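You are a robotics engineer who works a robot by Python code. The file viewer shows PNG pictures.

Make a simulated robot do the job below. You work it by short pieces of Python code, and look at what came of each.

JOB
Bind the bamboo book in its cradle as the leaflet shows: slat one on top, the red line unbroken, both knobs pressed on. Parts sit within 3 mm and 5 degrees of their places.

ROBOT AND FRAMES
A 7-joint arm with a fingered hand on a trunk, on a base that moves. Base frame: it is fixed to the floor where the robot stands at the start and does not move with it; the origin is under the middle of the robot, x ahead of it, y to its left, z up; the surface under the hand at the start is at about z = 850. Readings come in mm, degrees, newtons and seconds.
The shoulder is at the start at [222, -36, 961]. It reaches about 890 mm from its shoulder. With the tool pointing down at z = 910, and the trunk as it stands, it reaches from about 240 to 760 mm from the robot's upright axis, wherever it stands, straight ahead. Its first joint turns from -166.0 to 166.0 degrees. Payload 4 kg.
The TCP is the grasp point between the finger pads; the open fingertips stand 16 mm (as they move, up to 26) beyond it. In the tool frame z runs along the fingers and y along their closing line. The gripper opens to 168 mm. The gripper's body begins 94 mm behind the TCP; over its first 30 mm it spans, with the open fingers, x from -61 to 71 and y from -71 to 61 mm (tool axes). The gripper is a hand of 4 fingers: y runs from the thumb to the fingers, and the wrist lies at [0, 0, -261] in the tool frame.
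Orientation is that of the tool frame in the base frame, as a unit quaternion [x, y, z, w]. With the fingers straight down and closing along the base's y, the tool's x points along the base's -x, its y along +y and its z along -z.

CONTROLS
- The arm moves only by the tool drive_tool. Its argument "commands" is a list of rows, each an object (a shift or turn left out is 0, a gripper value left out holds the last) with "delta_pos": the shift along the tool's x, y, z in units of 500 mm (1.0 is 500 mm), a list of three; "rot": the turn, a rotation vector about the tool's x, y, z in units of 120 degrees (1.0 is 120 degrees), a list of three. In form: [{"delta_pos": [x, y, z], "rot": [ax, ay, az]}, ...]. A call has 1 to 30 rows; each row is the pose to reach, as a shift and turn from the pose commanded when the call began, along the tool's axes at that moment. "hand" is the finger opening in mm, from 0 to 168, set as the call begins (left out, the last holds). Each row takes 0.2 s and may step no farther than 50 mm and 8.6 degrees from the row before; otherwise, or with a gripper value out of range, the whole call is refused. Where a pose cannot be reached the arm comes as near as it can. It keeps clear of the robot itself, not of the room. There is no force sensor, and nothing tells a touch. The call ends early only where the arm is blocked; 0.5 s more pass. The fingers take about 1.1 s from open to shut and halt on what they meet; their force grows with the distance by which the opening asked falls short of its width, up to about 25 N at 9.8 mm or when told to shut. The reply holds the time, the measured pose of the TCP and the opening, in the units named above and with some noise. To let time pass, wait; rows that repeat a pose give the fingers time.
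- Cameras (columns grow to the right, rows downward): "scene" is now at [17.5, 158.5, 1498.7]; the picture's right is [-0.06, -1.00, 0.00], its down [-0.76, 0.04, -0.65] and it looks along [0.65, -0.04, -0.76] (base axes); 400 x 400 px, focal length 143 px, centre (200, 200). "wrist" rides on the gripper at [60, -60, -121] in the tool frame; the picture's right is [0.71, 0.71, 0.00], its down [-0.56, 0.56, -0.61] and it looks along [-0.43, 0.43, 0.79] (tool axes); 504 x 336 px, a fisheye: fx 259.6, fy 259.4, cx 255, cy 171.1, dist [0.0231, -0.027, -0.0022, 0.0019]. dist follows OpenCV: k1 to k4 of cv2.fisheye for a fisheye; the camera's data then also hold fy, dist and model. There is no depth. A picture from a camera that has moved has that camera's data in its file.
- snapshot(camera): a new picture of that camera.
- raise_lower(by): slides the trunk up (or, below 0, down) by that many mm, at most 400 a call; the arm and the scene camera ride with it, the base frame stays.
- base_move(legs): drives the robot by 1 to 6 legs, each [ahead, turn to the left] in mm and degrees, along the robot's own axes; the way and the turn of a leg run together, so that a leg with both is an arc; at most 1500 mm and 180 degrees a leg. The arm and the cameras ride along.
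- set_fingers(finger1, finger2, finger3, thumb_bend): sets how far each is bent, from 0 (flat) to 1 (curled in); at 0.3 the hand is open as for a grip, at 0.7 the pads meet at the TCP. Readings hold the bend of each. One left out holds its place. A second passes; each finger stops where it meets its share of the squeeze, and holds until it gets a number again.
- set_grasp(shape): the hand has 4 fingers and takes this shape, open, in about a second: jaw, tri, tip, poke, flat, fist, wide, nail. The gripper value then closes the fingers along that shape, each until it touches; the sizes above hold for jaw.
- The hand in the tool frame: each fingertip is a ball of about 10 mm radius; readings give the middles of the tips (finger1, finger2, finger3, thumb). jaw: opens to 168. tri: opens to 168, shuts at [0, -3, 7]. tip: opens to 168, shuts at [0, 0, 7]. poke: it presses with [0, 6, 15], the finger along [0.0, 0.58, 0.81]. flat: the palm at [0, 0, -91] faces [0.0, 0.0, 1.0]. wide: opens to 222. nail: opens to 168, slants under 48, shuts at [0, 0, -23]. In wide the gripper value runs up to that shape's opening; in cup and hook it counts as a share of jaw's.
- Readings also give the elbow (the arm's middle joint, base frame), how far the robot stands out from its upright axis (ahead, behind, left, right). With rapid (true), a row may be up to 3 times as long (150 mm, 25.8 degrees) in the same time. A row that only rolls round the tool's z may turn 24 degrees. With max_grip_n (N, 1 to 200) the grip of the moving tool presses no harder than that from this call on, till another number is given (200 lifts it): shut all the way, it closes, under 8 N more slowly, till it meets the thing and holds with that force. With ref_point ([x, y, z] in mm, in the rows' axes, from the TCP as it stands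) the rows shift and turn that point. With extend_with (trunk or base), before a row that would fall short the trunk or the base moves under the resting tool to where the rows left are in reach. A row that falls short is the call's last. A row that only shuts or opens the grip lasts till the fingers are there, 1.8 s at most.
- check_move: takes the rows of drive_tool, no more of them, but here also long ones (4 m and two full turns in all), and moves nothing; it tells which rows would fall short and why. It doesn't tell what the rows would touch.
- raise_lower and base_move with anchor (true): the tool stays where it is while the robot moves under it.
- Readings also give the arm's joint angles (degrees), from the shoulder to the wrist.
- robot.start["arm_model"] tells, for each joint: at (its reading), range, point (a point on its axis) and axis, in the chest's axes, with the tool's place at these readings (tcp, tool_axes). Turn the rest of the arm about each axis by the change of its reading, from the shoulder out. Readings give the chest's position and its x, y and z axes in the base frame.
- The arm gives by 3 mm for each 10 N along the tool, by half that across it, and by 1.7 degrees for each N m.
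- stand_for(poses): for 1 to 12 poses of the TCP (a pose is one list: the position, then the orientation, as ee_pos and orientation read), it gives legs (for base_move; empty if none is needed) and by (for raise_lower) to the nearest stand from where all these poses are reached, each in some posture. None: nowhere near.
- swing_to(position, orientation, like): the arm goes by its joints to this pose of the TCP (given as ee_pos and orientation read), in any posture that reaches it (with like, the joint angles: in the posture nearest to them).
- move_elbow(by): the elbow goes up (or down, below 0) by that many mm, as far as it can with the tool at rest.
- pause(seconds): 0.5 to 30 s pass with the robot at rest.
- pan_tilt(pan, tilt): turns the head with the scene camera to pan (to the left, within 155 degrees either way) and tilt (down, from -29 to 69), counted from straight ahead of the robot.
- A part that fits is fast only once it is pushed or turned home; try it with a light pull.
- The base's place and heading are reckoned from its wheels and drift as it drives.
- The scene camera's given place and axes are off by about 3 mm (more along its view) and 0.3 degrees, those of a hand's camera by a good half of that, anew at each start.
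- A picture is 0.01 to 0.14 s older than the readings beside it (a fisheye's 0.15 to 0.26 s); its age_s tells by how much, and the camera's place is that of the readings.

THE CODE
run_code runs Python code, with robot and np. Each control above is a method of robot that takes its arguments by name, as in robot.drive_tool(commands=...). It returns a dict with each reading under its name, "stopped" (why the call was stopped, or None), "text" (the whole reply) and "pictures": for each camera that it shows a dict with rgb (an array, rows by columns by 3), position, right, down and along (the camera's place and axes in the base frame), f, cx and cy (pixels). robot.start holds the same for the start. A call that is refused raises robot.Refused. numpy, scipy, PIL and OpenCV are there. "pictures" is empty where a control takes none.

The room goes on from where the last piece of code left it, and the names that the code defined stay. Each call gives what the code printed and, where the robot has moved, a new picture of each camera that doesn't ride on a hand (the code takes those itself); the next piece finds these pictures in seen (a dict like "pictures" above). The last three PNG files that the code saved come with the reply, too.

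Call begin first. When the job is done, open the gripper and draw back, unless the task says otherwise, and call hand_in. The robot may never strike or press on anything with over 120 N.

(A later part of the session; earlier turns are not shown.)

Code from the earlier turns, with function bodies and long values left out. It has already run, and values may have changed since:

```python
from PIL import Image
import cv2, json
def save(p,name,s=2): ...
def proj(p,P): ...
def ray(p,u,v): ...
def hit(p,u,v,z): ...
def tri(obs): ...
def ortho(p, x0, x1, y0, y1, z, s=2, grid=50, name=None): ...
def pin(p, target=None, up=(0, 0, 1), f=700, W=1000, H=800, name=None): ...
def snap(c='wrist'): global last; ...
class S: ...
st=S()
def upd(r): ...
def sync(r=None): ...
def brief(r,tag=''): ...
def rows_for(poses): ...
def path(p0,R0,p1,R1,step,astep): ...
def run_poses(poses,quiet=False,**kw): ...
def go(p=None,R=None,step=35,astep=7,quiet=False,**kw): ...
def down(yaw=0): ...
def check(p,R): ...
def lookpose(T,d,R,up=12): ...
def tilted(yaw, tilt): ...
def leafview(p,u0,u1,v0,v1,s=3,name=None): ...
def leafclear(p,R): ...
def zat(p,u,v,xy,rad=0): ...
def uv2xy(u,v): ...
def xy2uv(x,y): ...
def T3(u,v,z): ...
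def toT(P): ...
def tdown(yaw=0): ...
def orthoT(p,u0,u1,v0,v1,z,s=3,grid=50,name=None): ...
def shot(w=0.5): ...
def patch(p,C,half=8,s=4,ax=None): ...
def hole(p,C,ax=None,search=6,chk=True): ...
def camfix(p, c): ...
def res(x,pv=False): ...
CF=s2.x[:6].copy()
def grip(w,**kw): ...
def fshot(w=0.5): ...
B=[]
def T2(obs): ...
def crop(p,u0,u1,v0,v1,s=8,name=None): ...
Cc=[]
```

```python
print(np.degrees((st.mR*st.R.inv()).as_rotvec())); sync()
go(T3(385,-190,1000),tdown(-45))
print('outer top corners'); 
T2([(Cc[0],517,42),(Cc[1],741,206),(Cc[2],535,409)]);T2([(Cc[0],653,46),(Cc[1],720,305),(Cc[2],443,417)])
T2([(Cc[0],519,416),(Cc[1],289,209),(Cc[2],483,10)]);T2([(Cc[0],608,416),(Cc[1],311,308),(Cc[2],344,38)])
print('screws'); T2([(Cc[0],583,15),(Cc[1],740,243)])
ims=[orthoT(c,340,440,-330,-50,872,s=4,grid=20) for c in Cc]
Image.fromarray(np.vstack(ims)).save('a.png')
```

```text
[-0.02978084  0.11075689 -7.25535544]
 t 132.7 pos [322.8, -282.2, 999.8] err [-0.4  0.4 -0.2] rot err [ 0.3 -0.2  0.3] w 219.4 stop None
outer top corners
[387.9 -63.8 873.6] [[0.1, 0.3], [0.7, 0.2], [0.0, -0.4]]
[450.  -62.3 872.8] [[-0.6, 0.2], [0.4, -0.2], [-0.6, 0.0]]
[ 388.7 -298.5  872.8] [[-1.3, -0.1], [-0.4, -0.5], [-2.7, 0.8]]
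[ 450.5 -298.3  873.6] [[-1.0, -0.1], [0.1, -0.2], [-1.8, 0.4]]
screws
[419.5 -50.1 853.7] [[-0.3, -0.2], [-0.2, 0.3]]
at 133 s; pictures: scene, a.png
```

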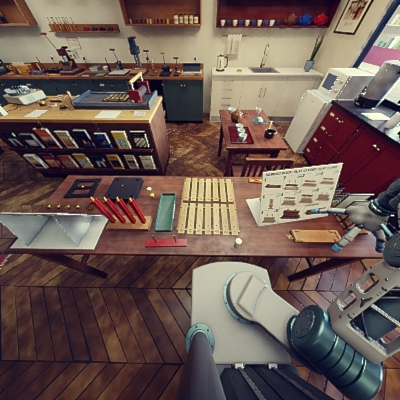

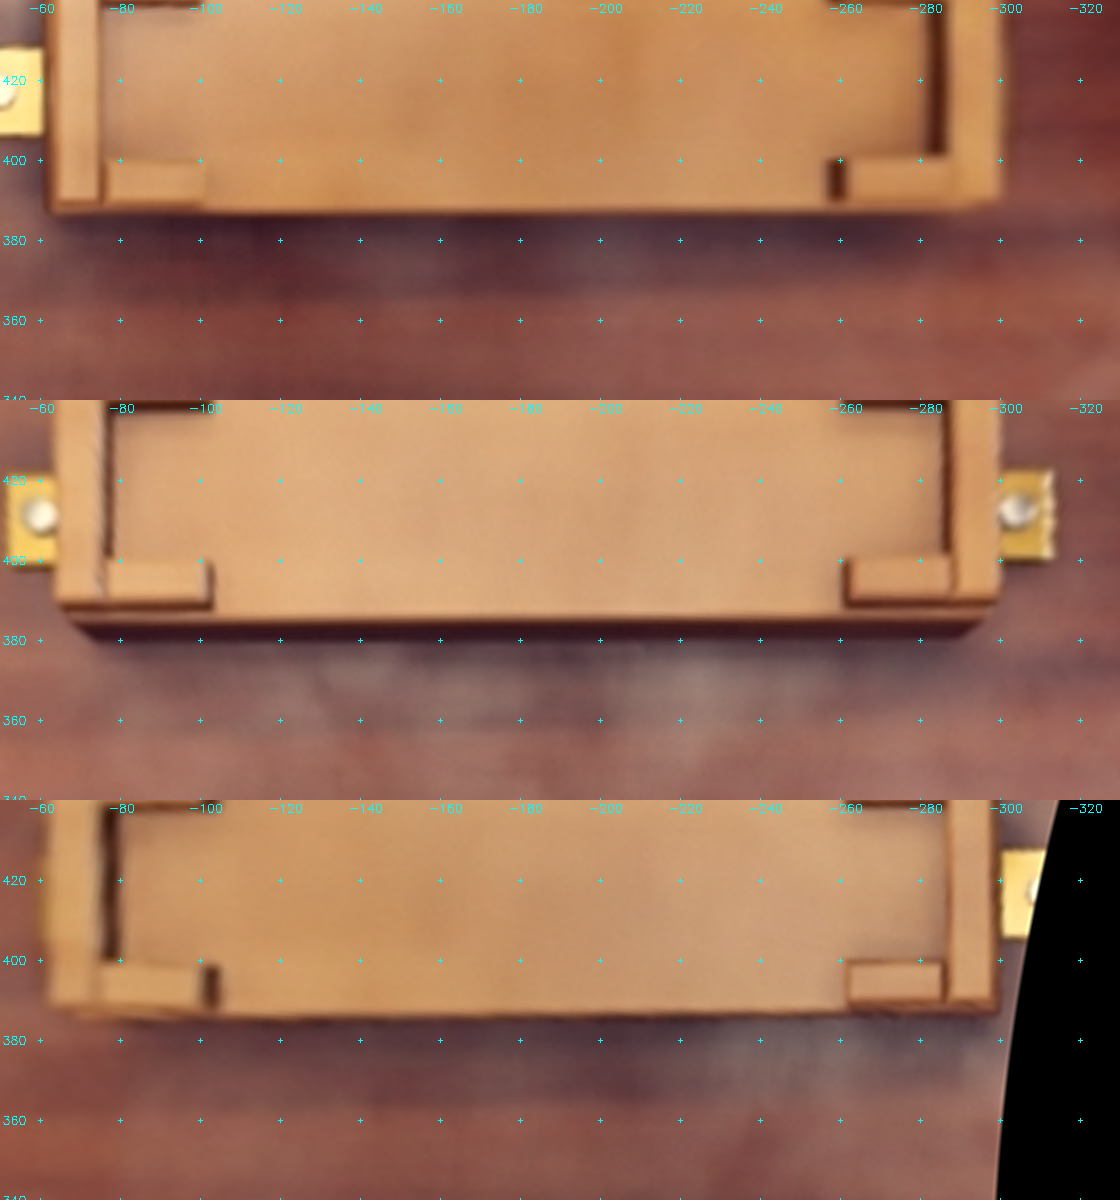

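```python
def run_poses(poses,quiet=False,tol=12,**kw):
    r=None
    while poses:
        n=0
        for p,R in poses[:30]:
            if np.degrees((st.R.inv()*R).magnitude())>115 or np.linalg.norm(p-st.p)>490: break
            n+=1
        ch=poses[:n]; poses=poses[n:]
        r=robot.drive_tool(commands=rows_for(ch),**kw); upd(r)
        st.p,st.R=np.array(ch[-1][0],float),ch[-1][1]
        if r['stopped'] or 'out of reach' in r['text'] or np.linalg.norm(st.mp-st.p)>tol or np.degrees((st.mR*st.R.inv()).magnitude())>3:
            brief(r,'!!'); print(r['text']); sync(); raise RuntimeError('move stopped')
    if not quiet: brief(r)
    return r
def brief(r,tag=''):
    e=toT(st.mp)-toT(st.p); ea=np.degrees((st.mR*st.R.inv()).as_rotvec())
    print(tag,'t',r['t'],'uvz',np.round(toT(st.mp),1),'err',np.round(e,1),'rot err',np.round(ea,1),'w',r['width'],'stop',r['stopped'])
Cd=[]
for (u,v,z,yaw) in [(410,-181,930,-45),(410,-140,930,-135),(400,-181,930,-225)]:
    if yaw==-225: print(st.r['joint angles'])
    go(T3(u,v,z),tdown(yaw)); Cd.append(fshot())
print(st.r['joint angles'])
ims=[orthoT(c,375,465,-315,-45,872.5,s=4,grid=20) for c in Cd]
Image.fromarray(np.vstack(ims)).save('a.png')
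```

```text
t 133.7 uvz [ 411.2 -181.1  930.7] err [ 1.2 -0.1  0.7] rot err [ 0.3 -0.2  0.3] w 219.4 stop None
 t 137.2 uvz [ 410.1 -140.1  930.9] err [ 0.1 -0.1  0.9] rot err [ 0.3 -0.1  0.2] w 219.4 stop None
[125.1, -88.2, 31.5, 86.8, -0.6, 61.9, 9.4]
 t 140.7 uvz [ 400.2 -180.2  930.6] err [0.2 0.8 0.6] rot err [ 0.3 -0.   0.2] w 219.4 stop None
[123.8, -82.1, 34.4, 82.5, -0.1, 63.2, 94.0]
at 141 s; pictures: scene, a.png
```

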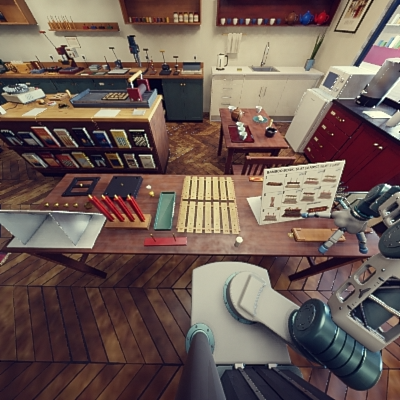

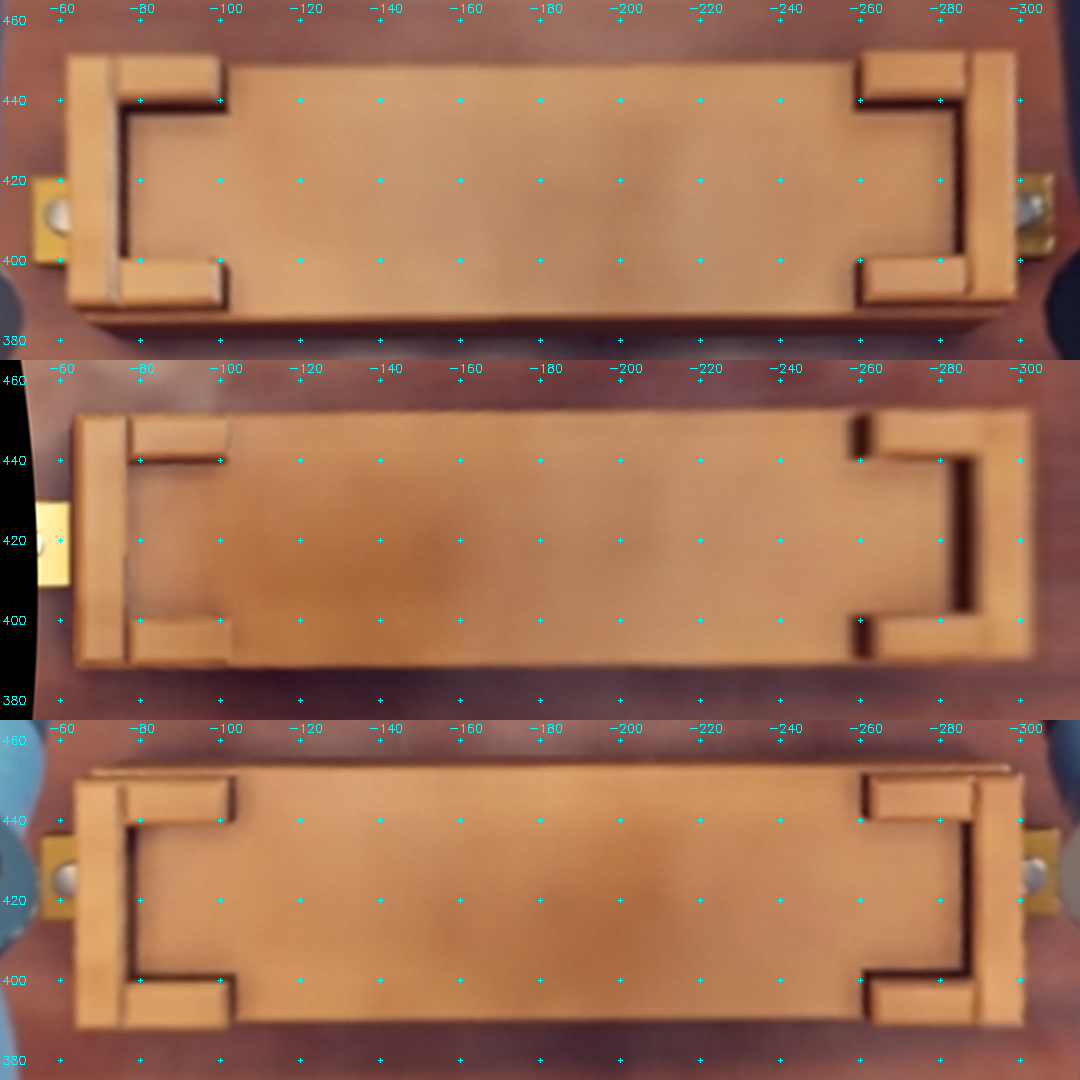

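```python
CR_c=np.array([420.2,-181.3]); CR_yaw=0.3
go(T3(400,-150,1030),tdown(-135),quiet=True)
go(T3(400,100,1050),tdown(-80),quiet=True); go(T3(400,400,1050),tdown(-45),quiet=True)
go(T3(370.5,588,1000),tdown(-45+2.3))
r=robot.set_grasp(shape='jaw'); upd(r)
r=grip(90); print(r['width'],r['bend'],r['fingertips'])
q=fshot(); save(q,'w.png'); g1=q
orthoT(q,330,410,465,710,862,s=4,grid=20,name='a.png');
```

```text
t 150.2 uvz [363.3 592.7 999.9] err [-7.2  4.7 -0.1] rot err [ 0.1 -0.3  0.2] w 219.4 stop None
90.3 [0.49, 0.49, 0.49, 0.48] [[53.3, 0.4, 7.4], [0.2, 54.7, 6.8], [-53.5, 0.0, 7.1], [0.1, -55.1, 6.4]]
at 153 s; pictures: scene, w.png, a.png
```

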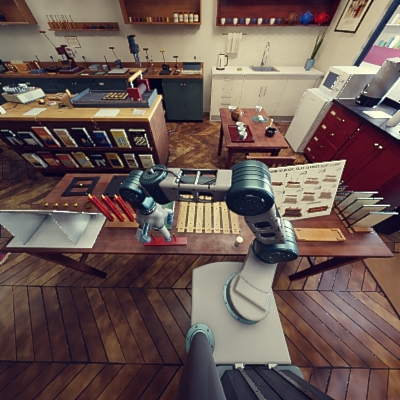

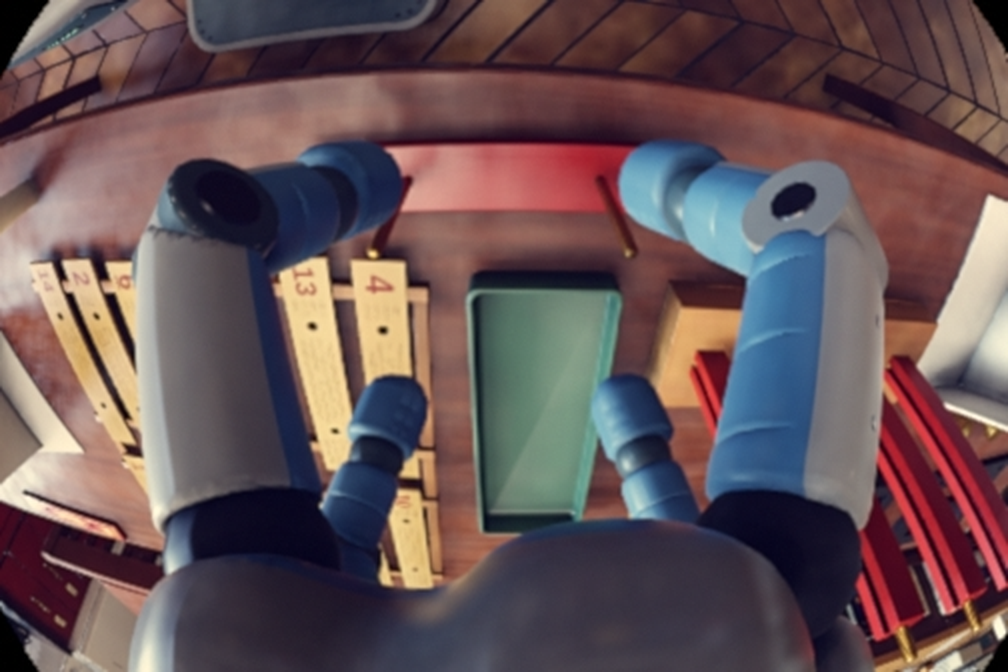

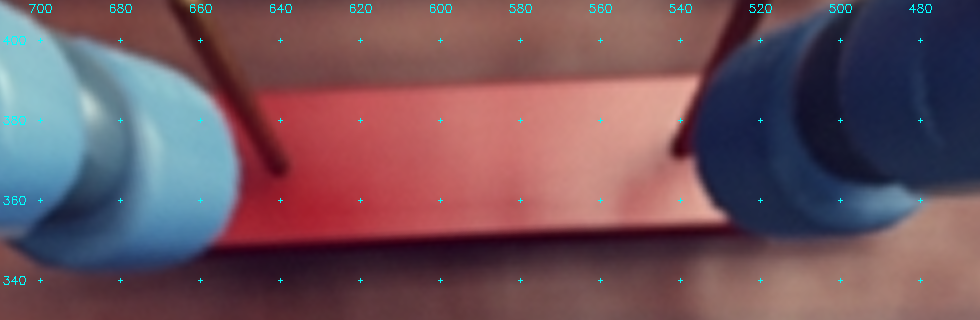

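```python
sync()
cM=np.stack([np.array([0.7071,0.7071,0]),np.array([-0.5577,0.5577,-0.6146]),np.array([-0.4346,0.4346,0.7888])],1)
def toolcam(p):
    q=dict(p); q['position']=np.array([60,-60.8,-120.4]); q['right'],q['down'],q['along']=cM.T; return camfix(q,CF)
def planeview(p,O,e1,e2,a0,a1,b0,b1,s=6,grid=10,name=None):
    Bv,Av=np.meshgrid(b0+np.arange(int((b1-b0)*s))/s,a0+np.arange(int((a1-a0)*s))/s,indexing='ij')
    uv=proj(p,np.asarray(O,float)+Av[...,None]*np.asarray(e1,float)+Bv[...,None]*np.asarray(e2,float)).astype(np.float32)
    im=cv2.remap(p['rgb'],uv[...,0],uv[...,1],cv2.INTER_CUBIC)
    if grid:
        for a in np.arange(np.ceil(a0/grid)*grid,a1,grid):
            cv2.putText(im,str(int(a)),(int((a-a0)*s)-8,10),0,0.35,(0,255,255),1)
            for b in np.arange(np.ceil(b0/grid)*grid,b1,grid): cv2.drawMarker(im,(int(round((a-a0)*s)),int(round((b-b0)*s))),(0,255,255),cv2.MARKER_CROSS,5,1)
        for b in np.arange(np.ceil(b0/grid)*grid,b1,grid): cv2.putText(im,str(int(b)),(0,int((b-b0)*s)+4),0,0.35,(0,255,255),1)
    if name: Image.fromarray(im).save(name)
    return im
tc=toolcam(g1)
im=cv2.resize(g1['rgb'],None,fx=3,fy=3,interpolation=cv2.INTER_CUBIC)
def drawball(im,cam,C,r,s=3,col=(255,255,0)):
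    C=np.array(C,float); d=C-cam['position']; L=np.linalg.norm(d); d/=L; e1=np.cross(d,[0.3,0.5,0.8]); e1/=np.linalg.norm(e1); e2=np.cross(d,e1)
    t=np.linspace(0,2*np.pi,40); rr=r*L/np.sqrt(L*L-r*r)
    uv=(proj(cam,C+rr*(np.cos(t)[:,None]*e1+np.sin(t)[:,None]*e2))+0.5)*s-0.5
    cv2.polylines(im,[np.round(uv).astype(np.int32)],True,col,1)
for C in st.r['fingertips']: drawball(im,tc,C,10)
Image.fromarray(im).save('a.png')
```

```text
at 153 s; pictures: a.png
```

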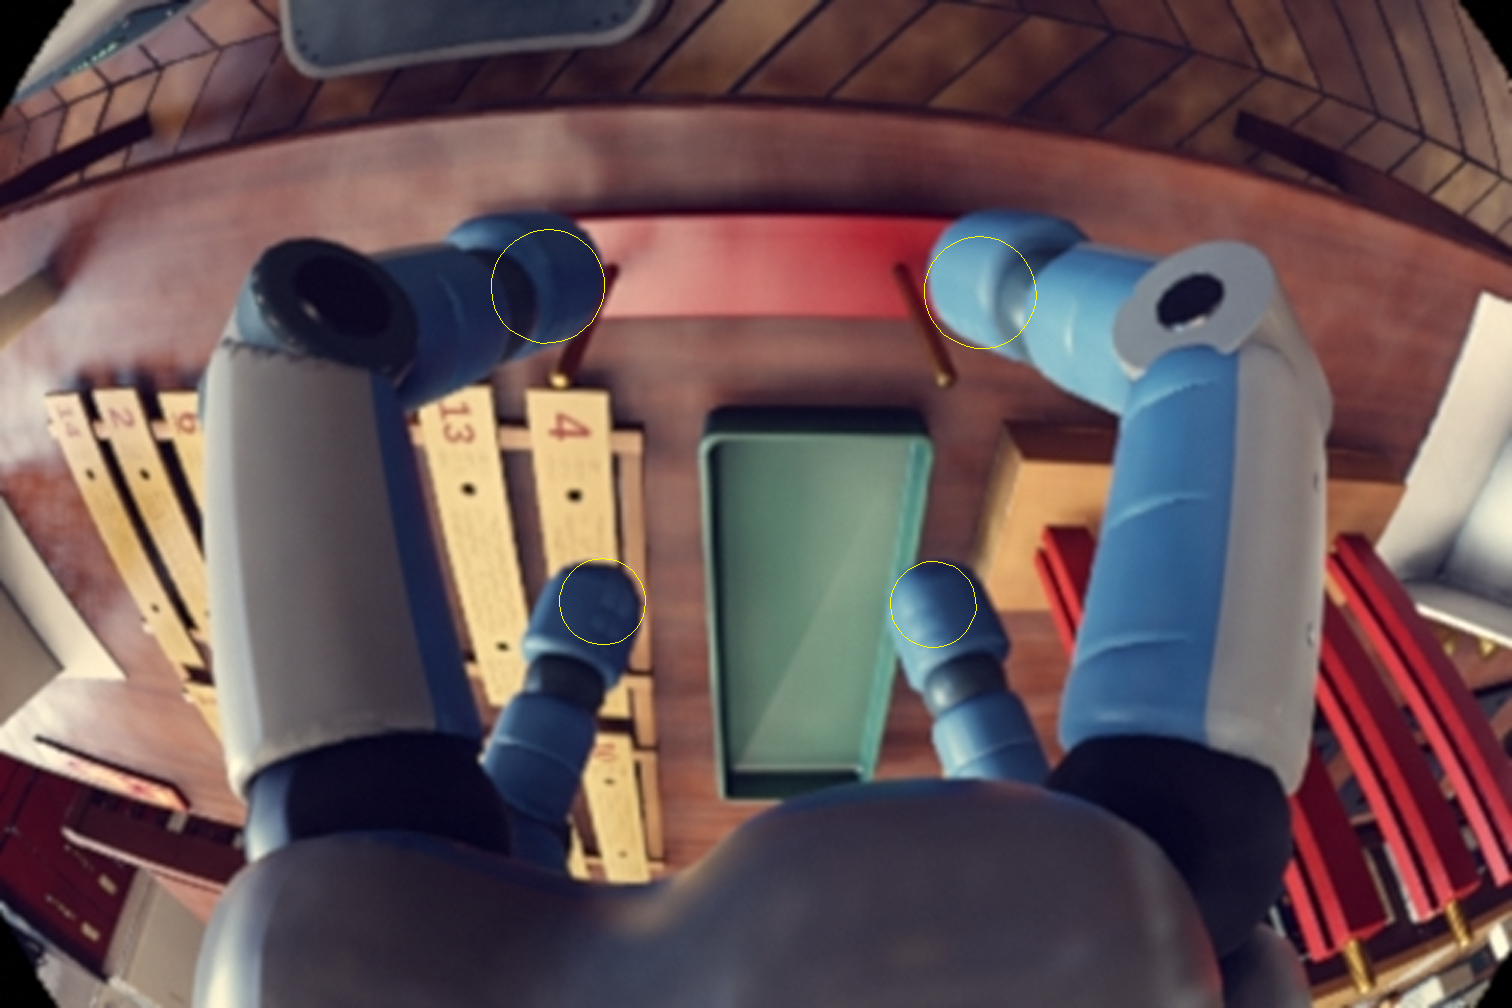

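```python
go(T3(370.5,589,960),tdown(-45+2.35),hand=78)
go(T3(370.5,589,895),step=15)
q=fshot(); save(q,'w.png'); g2=q; print(st.r['fingertips'])
orthoT(q,330,410,465,710,862,s=4,grid=20,name='a.png');
```

```text
t 154.3 uvz [372.2 584.1 958.5] err [ 1.7 -4.9 -1.5] rot err [0.2 0.1 0.3] w 74.0 stop None
 t 155.7 uvz [371.3 583.4 896.2] err [ 0.8 -5.6  1.2] rot err [0.1 0.2 0.3] w 76.9 stop None
[[48.6, -0.3, 7.3], [0.0, 48.7, 6.8], [-47.4, -0.4, 8.0], [0.0, -48.4, 7.6]]
at 156 s; pictures: scene, w.png, a.png
```

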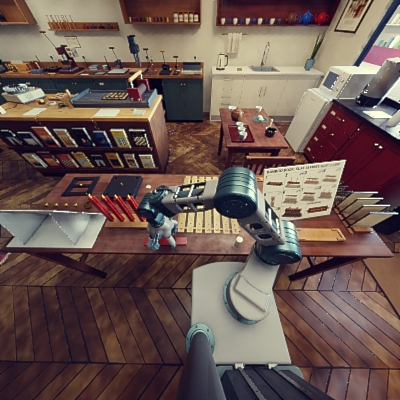

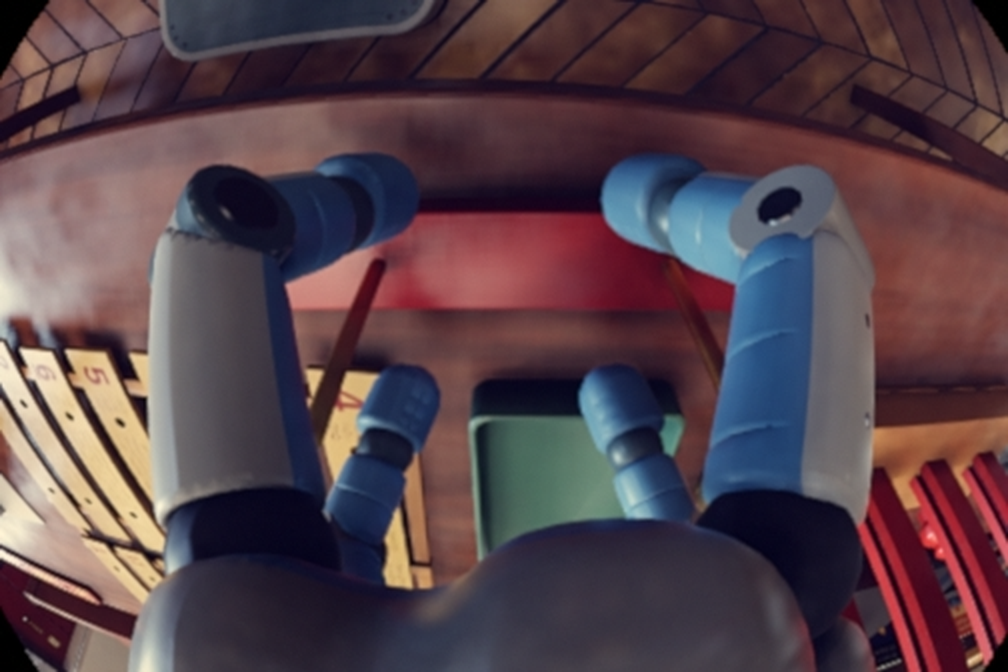

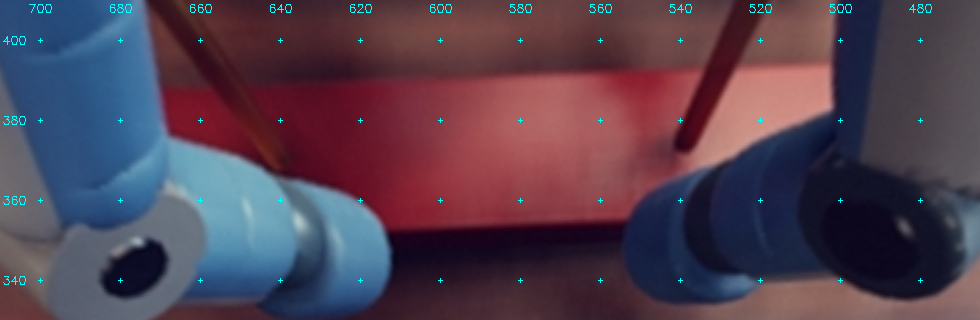

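```python
def camtcp(p): return p['position']-p['R'].apply([60,-60.8,-120.4])
for g in (g1,g2): print(np.round(toT(g['tcp']),1),np.round(toT(camtcp(g)),1),g['joints'])
print(st.r['text'])
```

```text
[363.5 592.4 999.9] [362.8 592.6 999.7] [31.8, -111.2, 25.7, 81.7, 1.0, 72.3, 31.9]
[371.3 583.3 896.4] [371.8 585.1 896.4] [35.0, -112.1, 34.2, 89.9, -0.4, 55.8, 31.0]
t: 156.2
ee_pos: [508.8, 468.2, 896.4]
orientation: [0.479, 0.878, 0.0, -0.002]
width: 76.9
shape: jaw
bend: [0.52, 0.52, 0.52, 0.52]
fingertips: [[48.6, -0.3, 7.3], [0.0, 48.7, 6.8], [-47.4, -0.4, 8.0], [0.0, -48.4, 7.6]]
joint angles: [35.0, -112.1, 34.2, 89.9, -0.4, 55.8, 31.0]
elbow: [393.7, 236.0, 1287.0]
trunk travel left (down, up): [-574.0, 16.0]
robot x, y, heading: [146.1, 215.4, -13.8]
stands out: [363.0, 264.0, 401.0, 267.0]
chest position: [148.4, 218.4, 1090.1]
chest axes: [[0.9711, -0.2385, 0.0], [0.2385, 0.9711, -0.0001], [0.0, 0.0001, 1.0]]
head pan, tilt: [-0.1, 52.1]
at 156 s; pictures: none, as the robot has not moved
```

```python
def brief(r,tag=''):
    e=toT(st.mp)-toT(st.p); ea=np.degrees((st.mR*st.R.inv()).as_rotvec())
    print(tag,'t',r['t'],'uvz',np.round(toT(st.mp),1),'err',np.round(e,1),'rot err',np.round(ea,1),'w',r['width'],'chest z',r['chest position'][2],'stop',r['stopped'])
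st.p=st.p+T3(0.5,-5,0)
go(T3(371,589,880),step=8)
go(T3(371,589,868.5),step=5)
q=fshot(); save(q,'w.png'); print(np.round(toT(camtcp(q)),1),st.r['fingertips'])
```

```text
t 157.1 uvz [373.3 590.1 879.7] err [ 2.3  1.1 -0.3] rot err [0.1 0.2 0.3] w 76.9 chest z 1090.1 stop None
 t 157.9 uvz [374.3 589.2 868.8] err [3.3 0.2 0.3] rot err [0.1 0.2 0.3] w 76.9 chest z 1090.1 stop None
[372.  590.  868.6] [[48.6, -0.3, 7.3], [0.0, 48.7, 6.8], [-47.4, -0.4, 8.0], [0.0, -48.4, 7.6]]
at 158 s; pictures: scene, w.png
```

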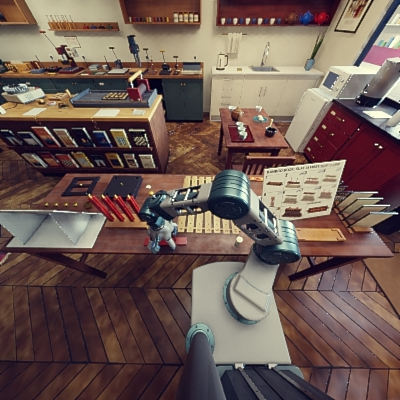

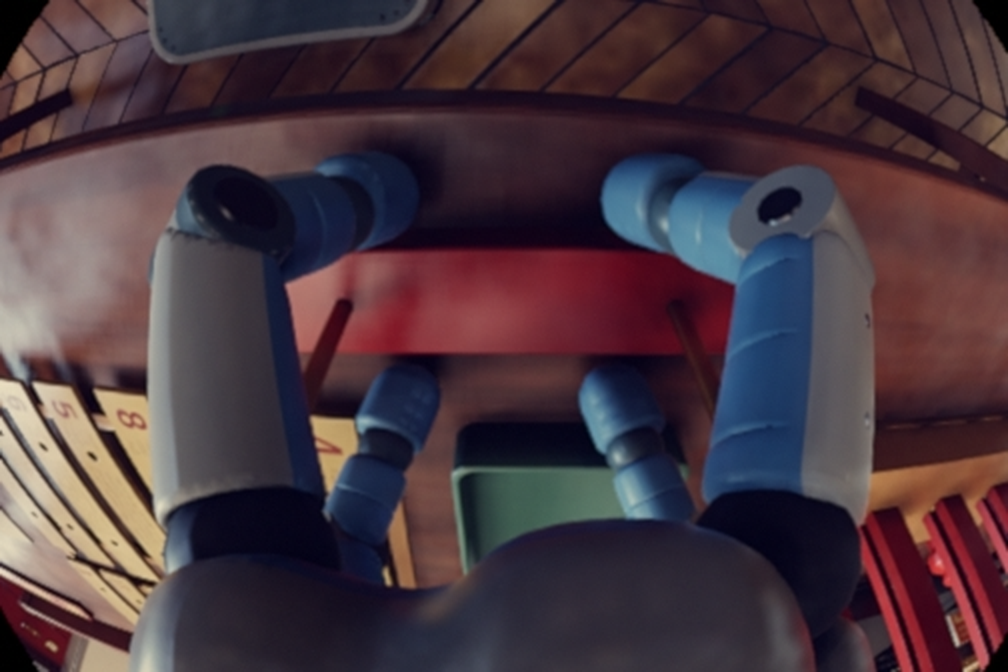

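```python
EX=np.array([1,1,0])/2**.5; EY=np.array([-1,1,0])/2**.5; EZ=np.array([0,0,1.])
def toolview(q,z,name='a.png',a=115,b=45,s=5):
    return planeview(toolcam(q),[0,0,z],EX,EY,-a,a,-b,b,s=s,name=name)
im1=toolview(q,6.5,None)
r=grip(0,max_grip_n=12); print(r['width'],r['bend'],r['fingertips'])
q=fshot(); im2=toolview(q,6.5,None); Image.fromarray(np.vstack([im1,im2])).save('a.png'); print(st.r['fingertips'])
```

```text
57.9 [0.57, 0.58, 0.58, 0.56] [[37.4, -0.5, 6.2], [-0.6, 34.2, 5.4], [-35.1, -0.2, 6.0], [0.1, -38.2, 6.2]]
[[37.4, -0.5, 6.2], [-0.6, 34.2, 5.4], [-35.1, -0.2, 6.0], [0.1, -38.2, 6.2]]
at 161 s; pictures: scene, a.png
```

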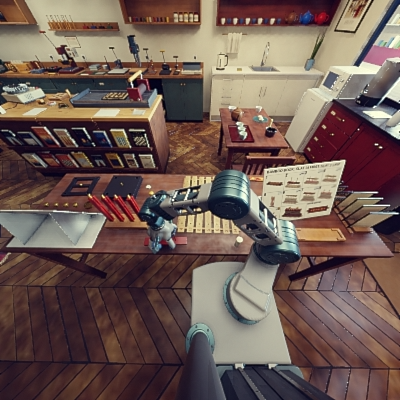

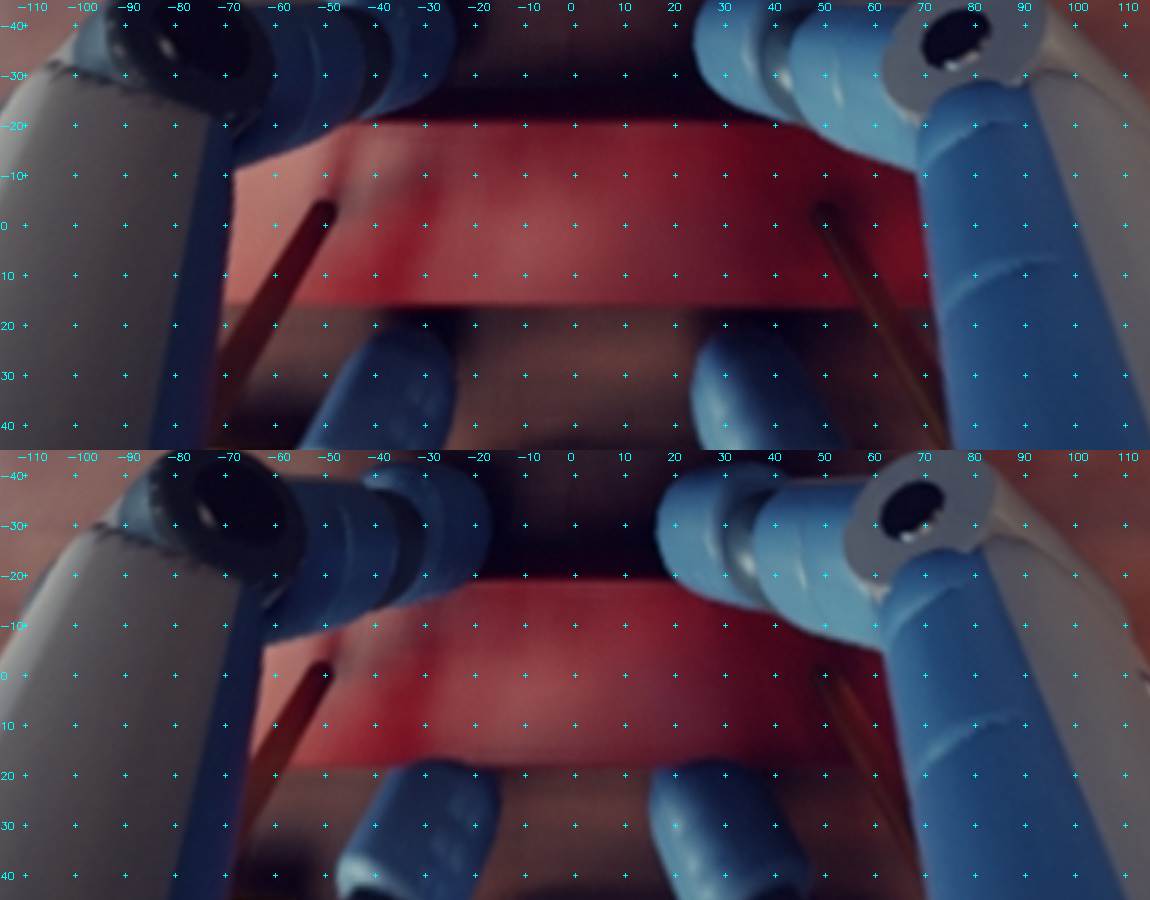

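```python
go(st.p+[0,0,24],step=6)
q=fshot(); save(q,'w.png'); toolview(q,6.5); print(st.r['fingertips'])
```

```text
t 161.8 uvz [372.3 590.4 892.1] err [ 1.3  1.4 -0.4] rot err [0.1 0.2 0.3] w 57.7 chest z 1090.1 stop None
[[36.5, 0.6, 5.5], [-0.6, 34.2, 5.4], [-35.1, -0.2, 6.0], [0.1, -38.2, 6.2]]
at 162 s; pictures: scene, w.png, a.png
```

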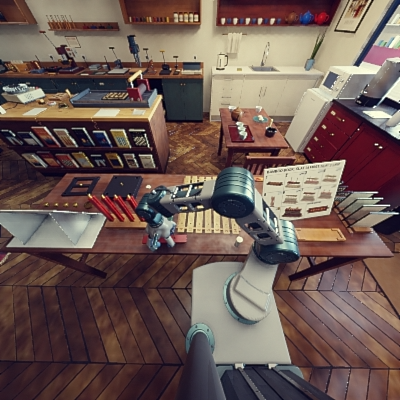

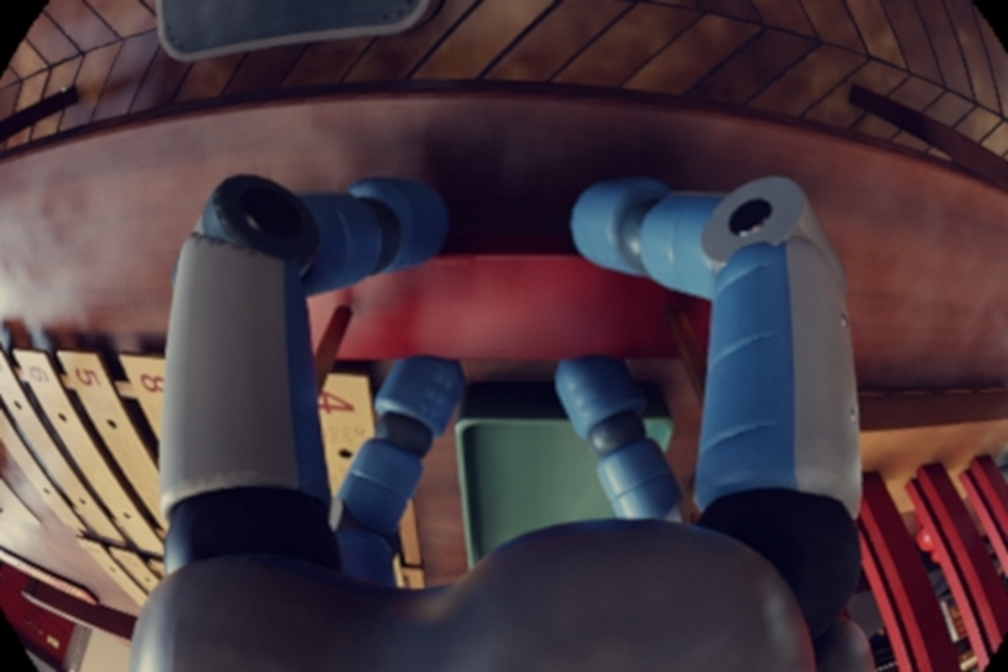

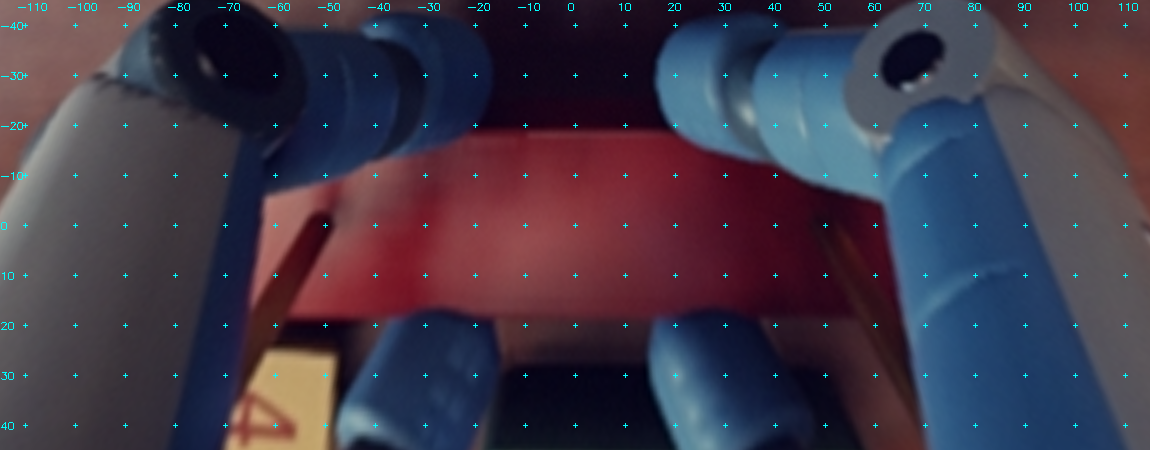

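```python
def fix(q=None,gain=1.0):
    # pull my estimate of the commanded pose toward the readings (free air only)
    m=st.mp if q is None else (q['tcp']+camtcp(q))/2
    st.p=st.p+gain*(m-st.p)
go(T3(380,589,1000),step=20)
go(T3(420,400,1000),tdown(-45+0.3),step=30); go(T3(415,100,1000),step=30); go(T3(420,-181,990),step=30)
q=fshot(); fix(q); go(T3(420,-181,950),step=15)
q=fshot(); h1=q; print(np.round(toT(q['tcp']),1),np.round(toT(camtcp(q)),1)); save(q,'w.png')
orthoT(q,365,465,-335,-25,872.5,s=4,grid=20,name='a.png'); toolview(q,6.5,'b.png');
```

```text
t 164.0 uvz [ 384.3  589.2 1000.8] err [4.3 0.2 0.8] rot err [0.1 0.2 0.3] w 57.7 chest z 1090.0 stop None
 t 165.9 uvz [421.4 400.8 999.6] err [ 1.4  0.8 -0.4] rot err [0.4 0.2 0.1] w 58.5 chest z 1090.0 stop None
 t 168.8 uvz [ 417.    99.8 1002. ] err [ 2.  -0.2  2. ] rot err [0.  0.3 0.3] w 57.9 chest z 1090.0 stop None
 t 171.3 uvz [ 423.4 -181.2  992.6] err [ 3.4 -0.2  2.6] rot err [0.2 0.3 0.3] w 57.9 chest z 1090.2 stop None
 t 172.9 uvz [ 419.7 -180.9  948.5] err [-0.3  0.1 -1.5] rot err [0.  0.3 0.1] w 58.2 chest z 1090.2 stop None
[ 419.7 -181.1  948.8] [ 417.9 -180.1  949.3]
at 173 s; pictures: scene, w.png, a.png, b.png
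```

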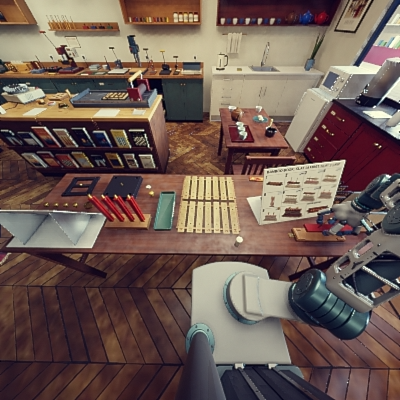

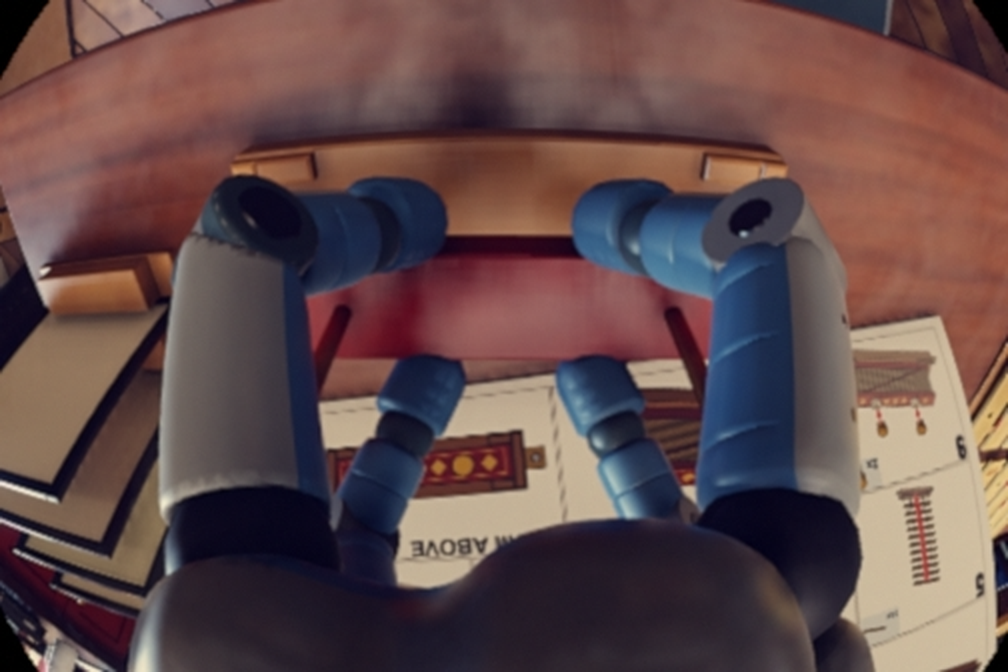

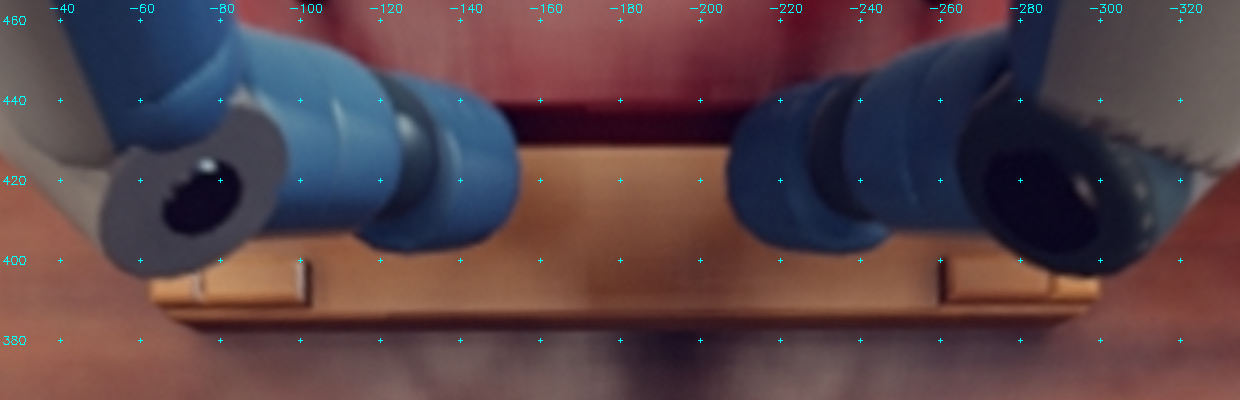

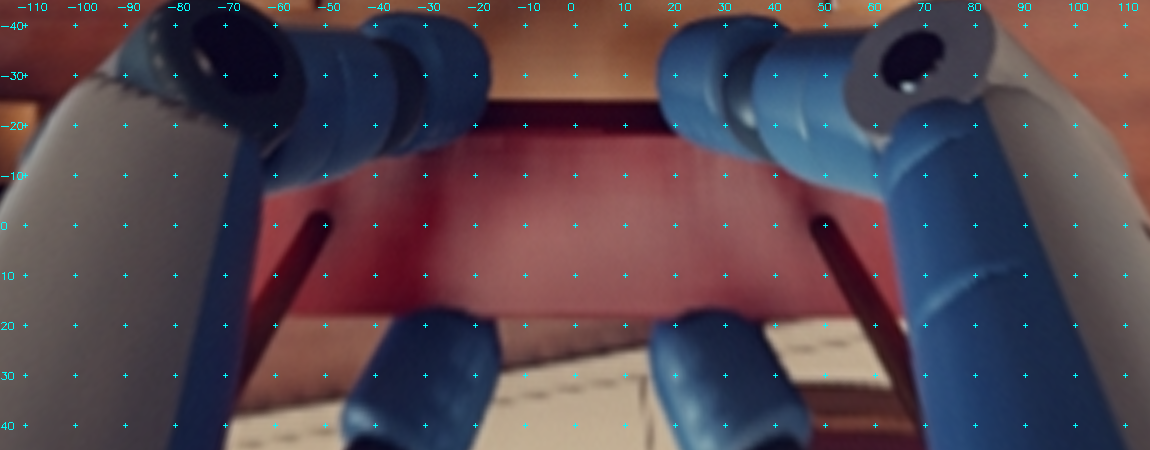

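```python
CAMT=toolcam(q)['position']; print(CAMT)
def camtcp(p): return p['position']-p['R'].apply(CAMT)
go(st.p+T3(1.5,0,-50),step=12)
q=fshot(); h2=q; print(np.round(toT(q['tcp']),1),np.round(toT(camtcp(q)),1)); save(q,'w.png')
orthoT(q,365,465,-335,-25,872.5,s=4,grid=20,name='a.png');
```

```text
[  61.2907375   -61.71622831 -120.29770901]
 t 174.9 uvz [ 420.  -182.1  898.3] err [-1.5 -1.1 -1.7] rot err [-0.1  0.3  0.1] w 58.2 chest z 1090.2 stop None
[ 419.9 -182.   898.4] [ 421.5 -181.5  899. ]
at 175 s; pictures: scene, w.png, a.png
```

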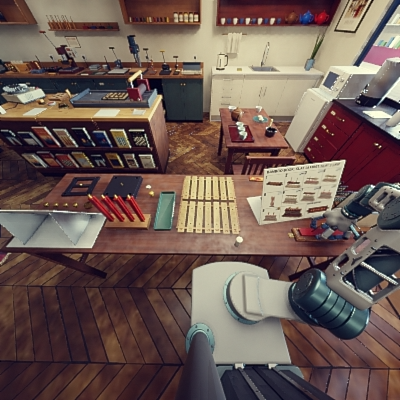

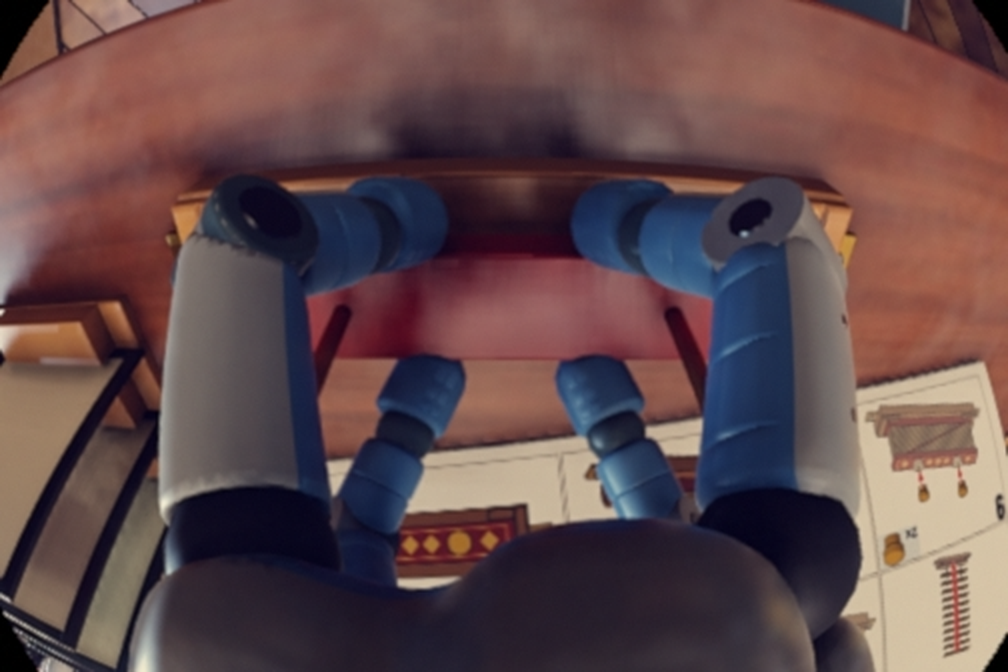

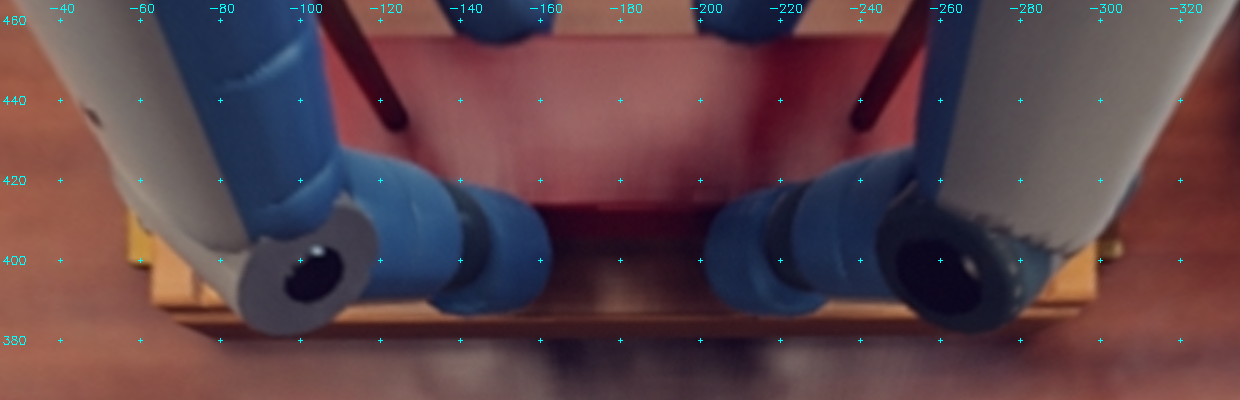

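```python
go(st.p+T3(-0.5,1.0,-3),step=3)
go(st.p+T3(0,0,-6),step=2); q=fshot(); im1=toolview(q,6.5,None); print(np.round(toT(camtcp(q)),1),st.r['fingertips'])
go(st.p+T3(0,0,-4),step=2); q=fshot(); im2=toolview(q,6.5,None); print(np.round(toT(camtcp(q)),1),st.r['fingertips'])
Image.fromarray(np.vstack([im1,im2])).save('b.png'); orthoT(q,365,465,-335,-25,872.5,s=4,grid=20,name='a.png');
```

```text
t 176.3 uvz [ 419.5 -178.9  896. ] err [-1.5  1.1 -1. ] rot err [-0.1  0.3  0.1] w 58.2 chest z 1090.2 stop None
 t 177.4 uvz [ 421.1 -180.7  889.5] err [ 0.1 -0.7 -1.5] rot err [-0.1  0.2  0.4] w 58.3 chest z 1090.3 stop None
[ 420.4 -178.8  891.2] [[36.5, 0.6, 5.5], [-0.6, 34.2, 5.4], [-35.1, -0.2, 6.0], [0.1, -38.2, 6.2]]
 t 178.8 uvz [ 421.1 -180.3  889. ] err [ 0.1 -0.3  2. ] rot err [0.3 0.2 0.4] w 58.7 chest z 1091.7 stop None
[ 420.8 -179.3  888.6] [[36.5, 0.6, 5.5], [-0.6, 34.2, 5.4], [-34.4, -0.4, 6.0], [0.1, -38.2, 6.2]]
at 179 s; pictures: scene, b.png, a.png
```

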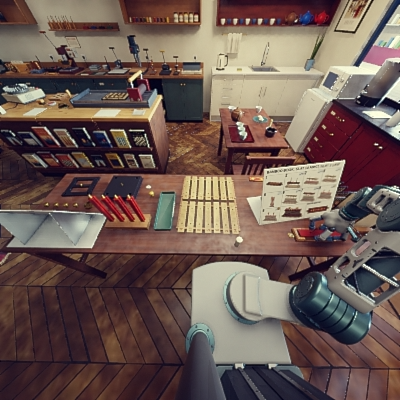

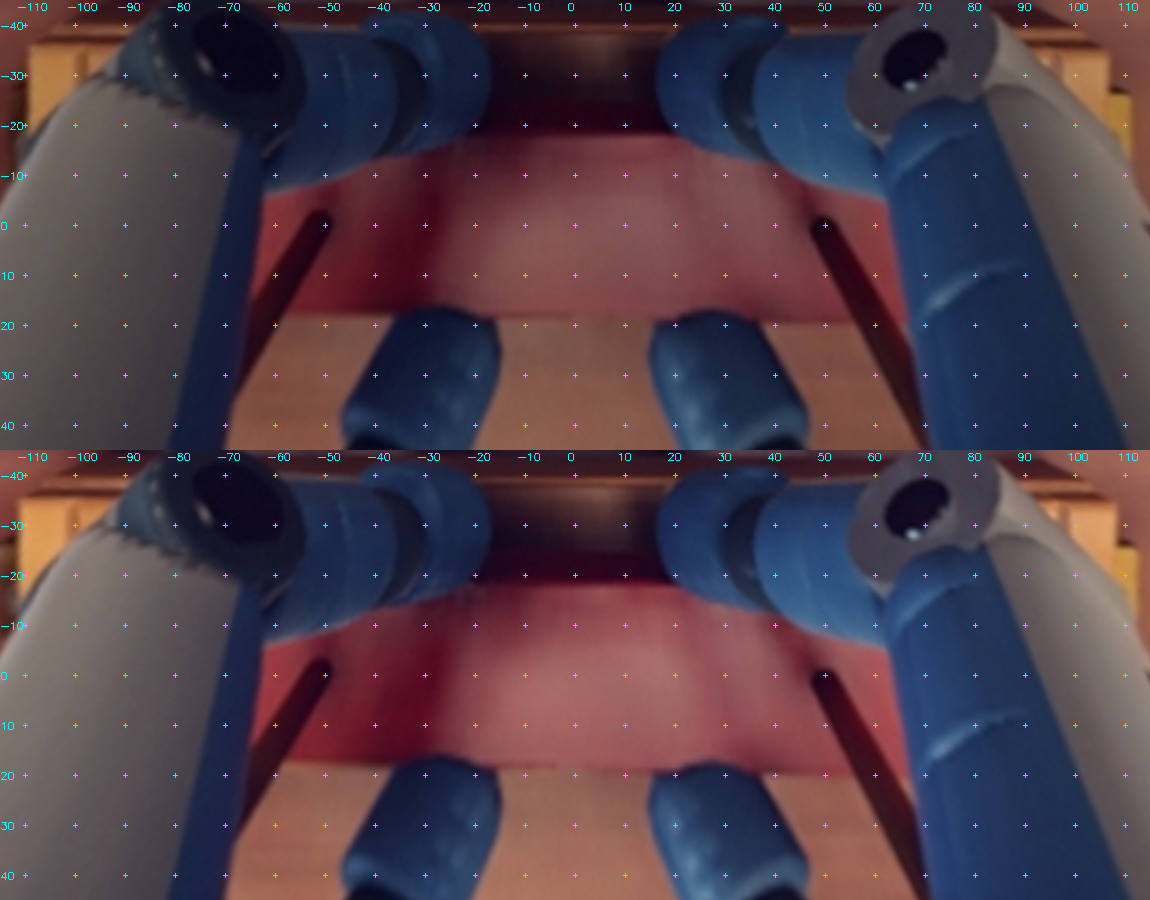

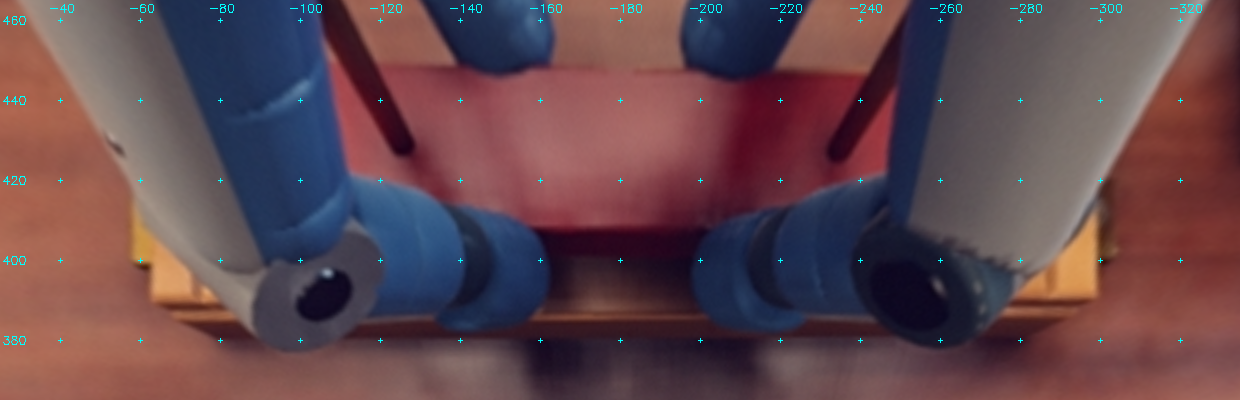

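```python
go(st.p+T3(0,0,2.5),step=2)
go(st.p+T3(0,-1.6,0),step=2); q=fshot(); im1=orthoT(q,365,465,-335,-25,872.5,s=4,grid=20); print(np.round(toT(camtcp(q)),1),st.r['fingertips'])
go(st.p+T3(0,0,-3.5),step=2); q=fshot(); im2=orthoT(q,365,465,-335,-25,872.5,s=4,grid=20); print(np.round(toT(camtcp(q)),1),st.r['fingertips'])
Image.fromarray(np.vstack([im1,im2])).save('b.png'); toolview(q,6.5);
```

```text
t 180.2 uvz [ 421.  -180.1  889.4] err [-0.  -0.1 -0.1] rot err [0.1 0.2 0.4] w 58.3 chest z 1091.5 stop None
 t 180.9 uvz [ 420.4 -180.7  887.4] err [-0.6  0.9 -2.1] rot err [0.1 0.2 0.4] w 58.0 chest z 1091.5 stop None
[ 420.5 -179.8  886.2] [[36.5, 0.6, 5.5], [-0.6, 34.2, 5.4], [-33.4, -0.1, 6.3], [0.1, -38.2, 6.2]]
 t 182.3 uvz [ 419.3 -181.3  886.4] err [-1.7  0.3  0.4] rot err [-0.1  0.3  0.4] w 58.4 chest z 1091.7 stop None
[ 420.1 -179.2  886.5] [[36.5, 0.6, 5.5], [-0.6, 34.2, 5.4], [-34.2, -0.3, 5.4], [0.1, -38.2, 6.2]]
at 183 s; pictures: scene, b.png, a.png
```

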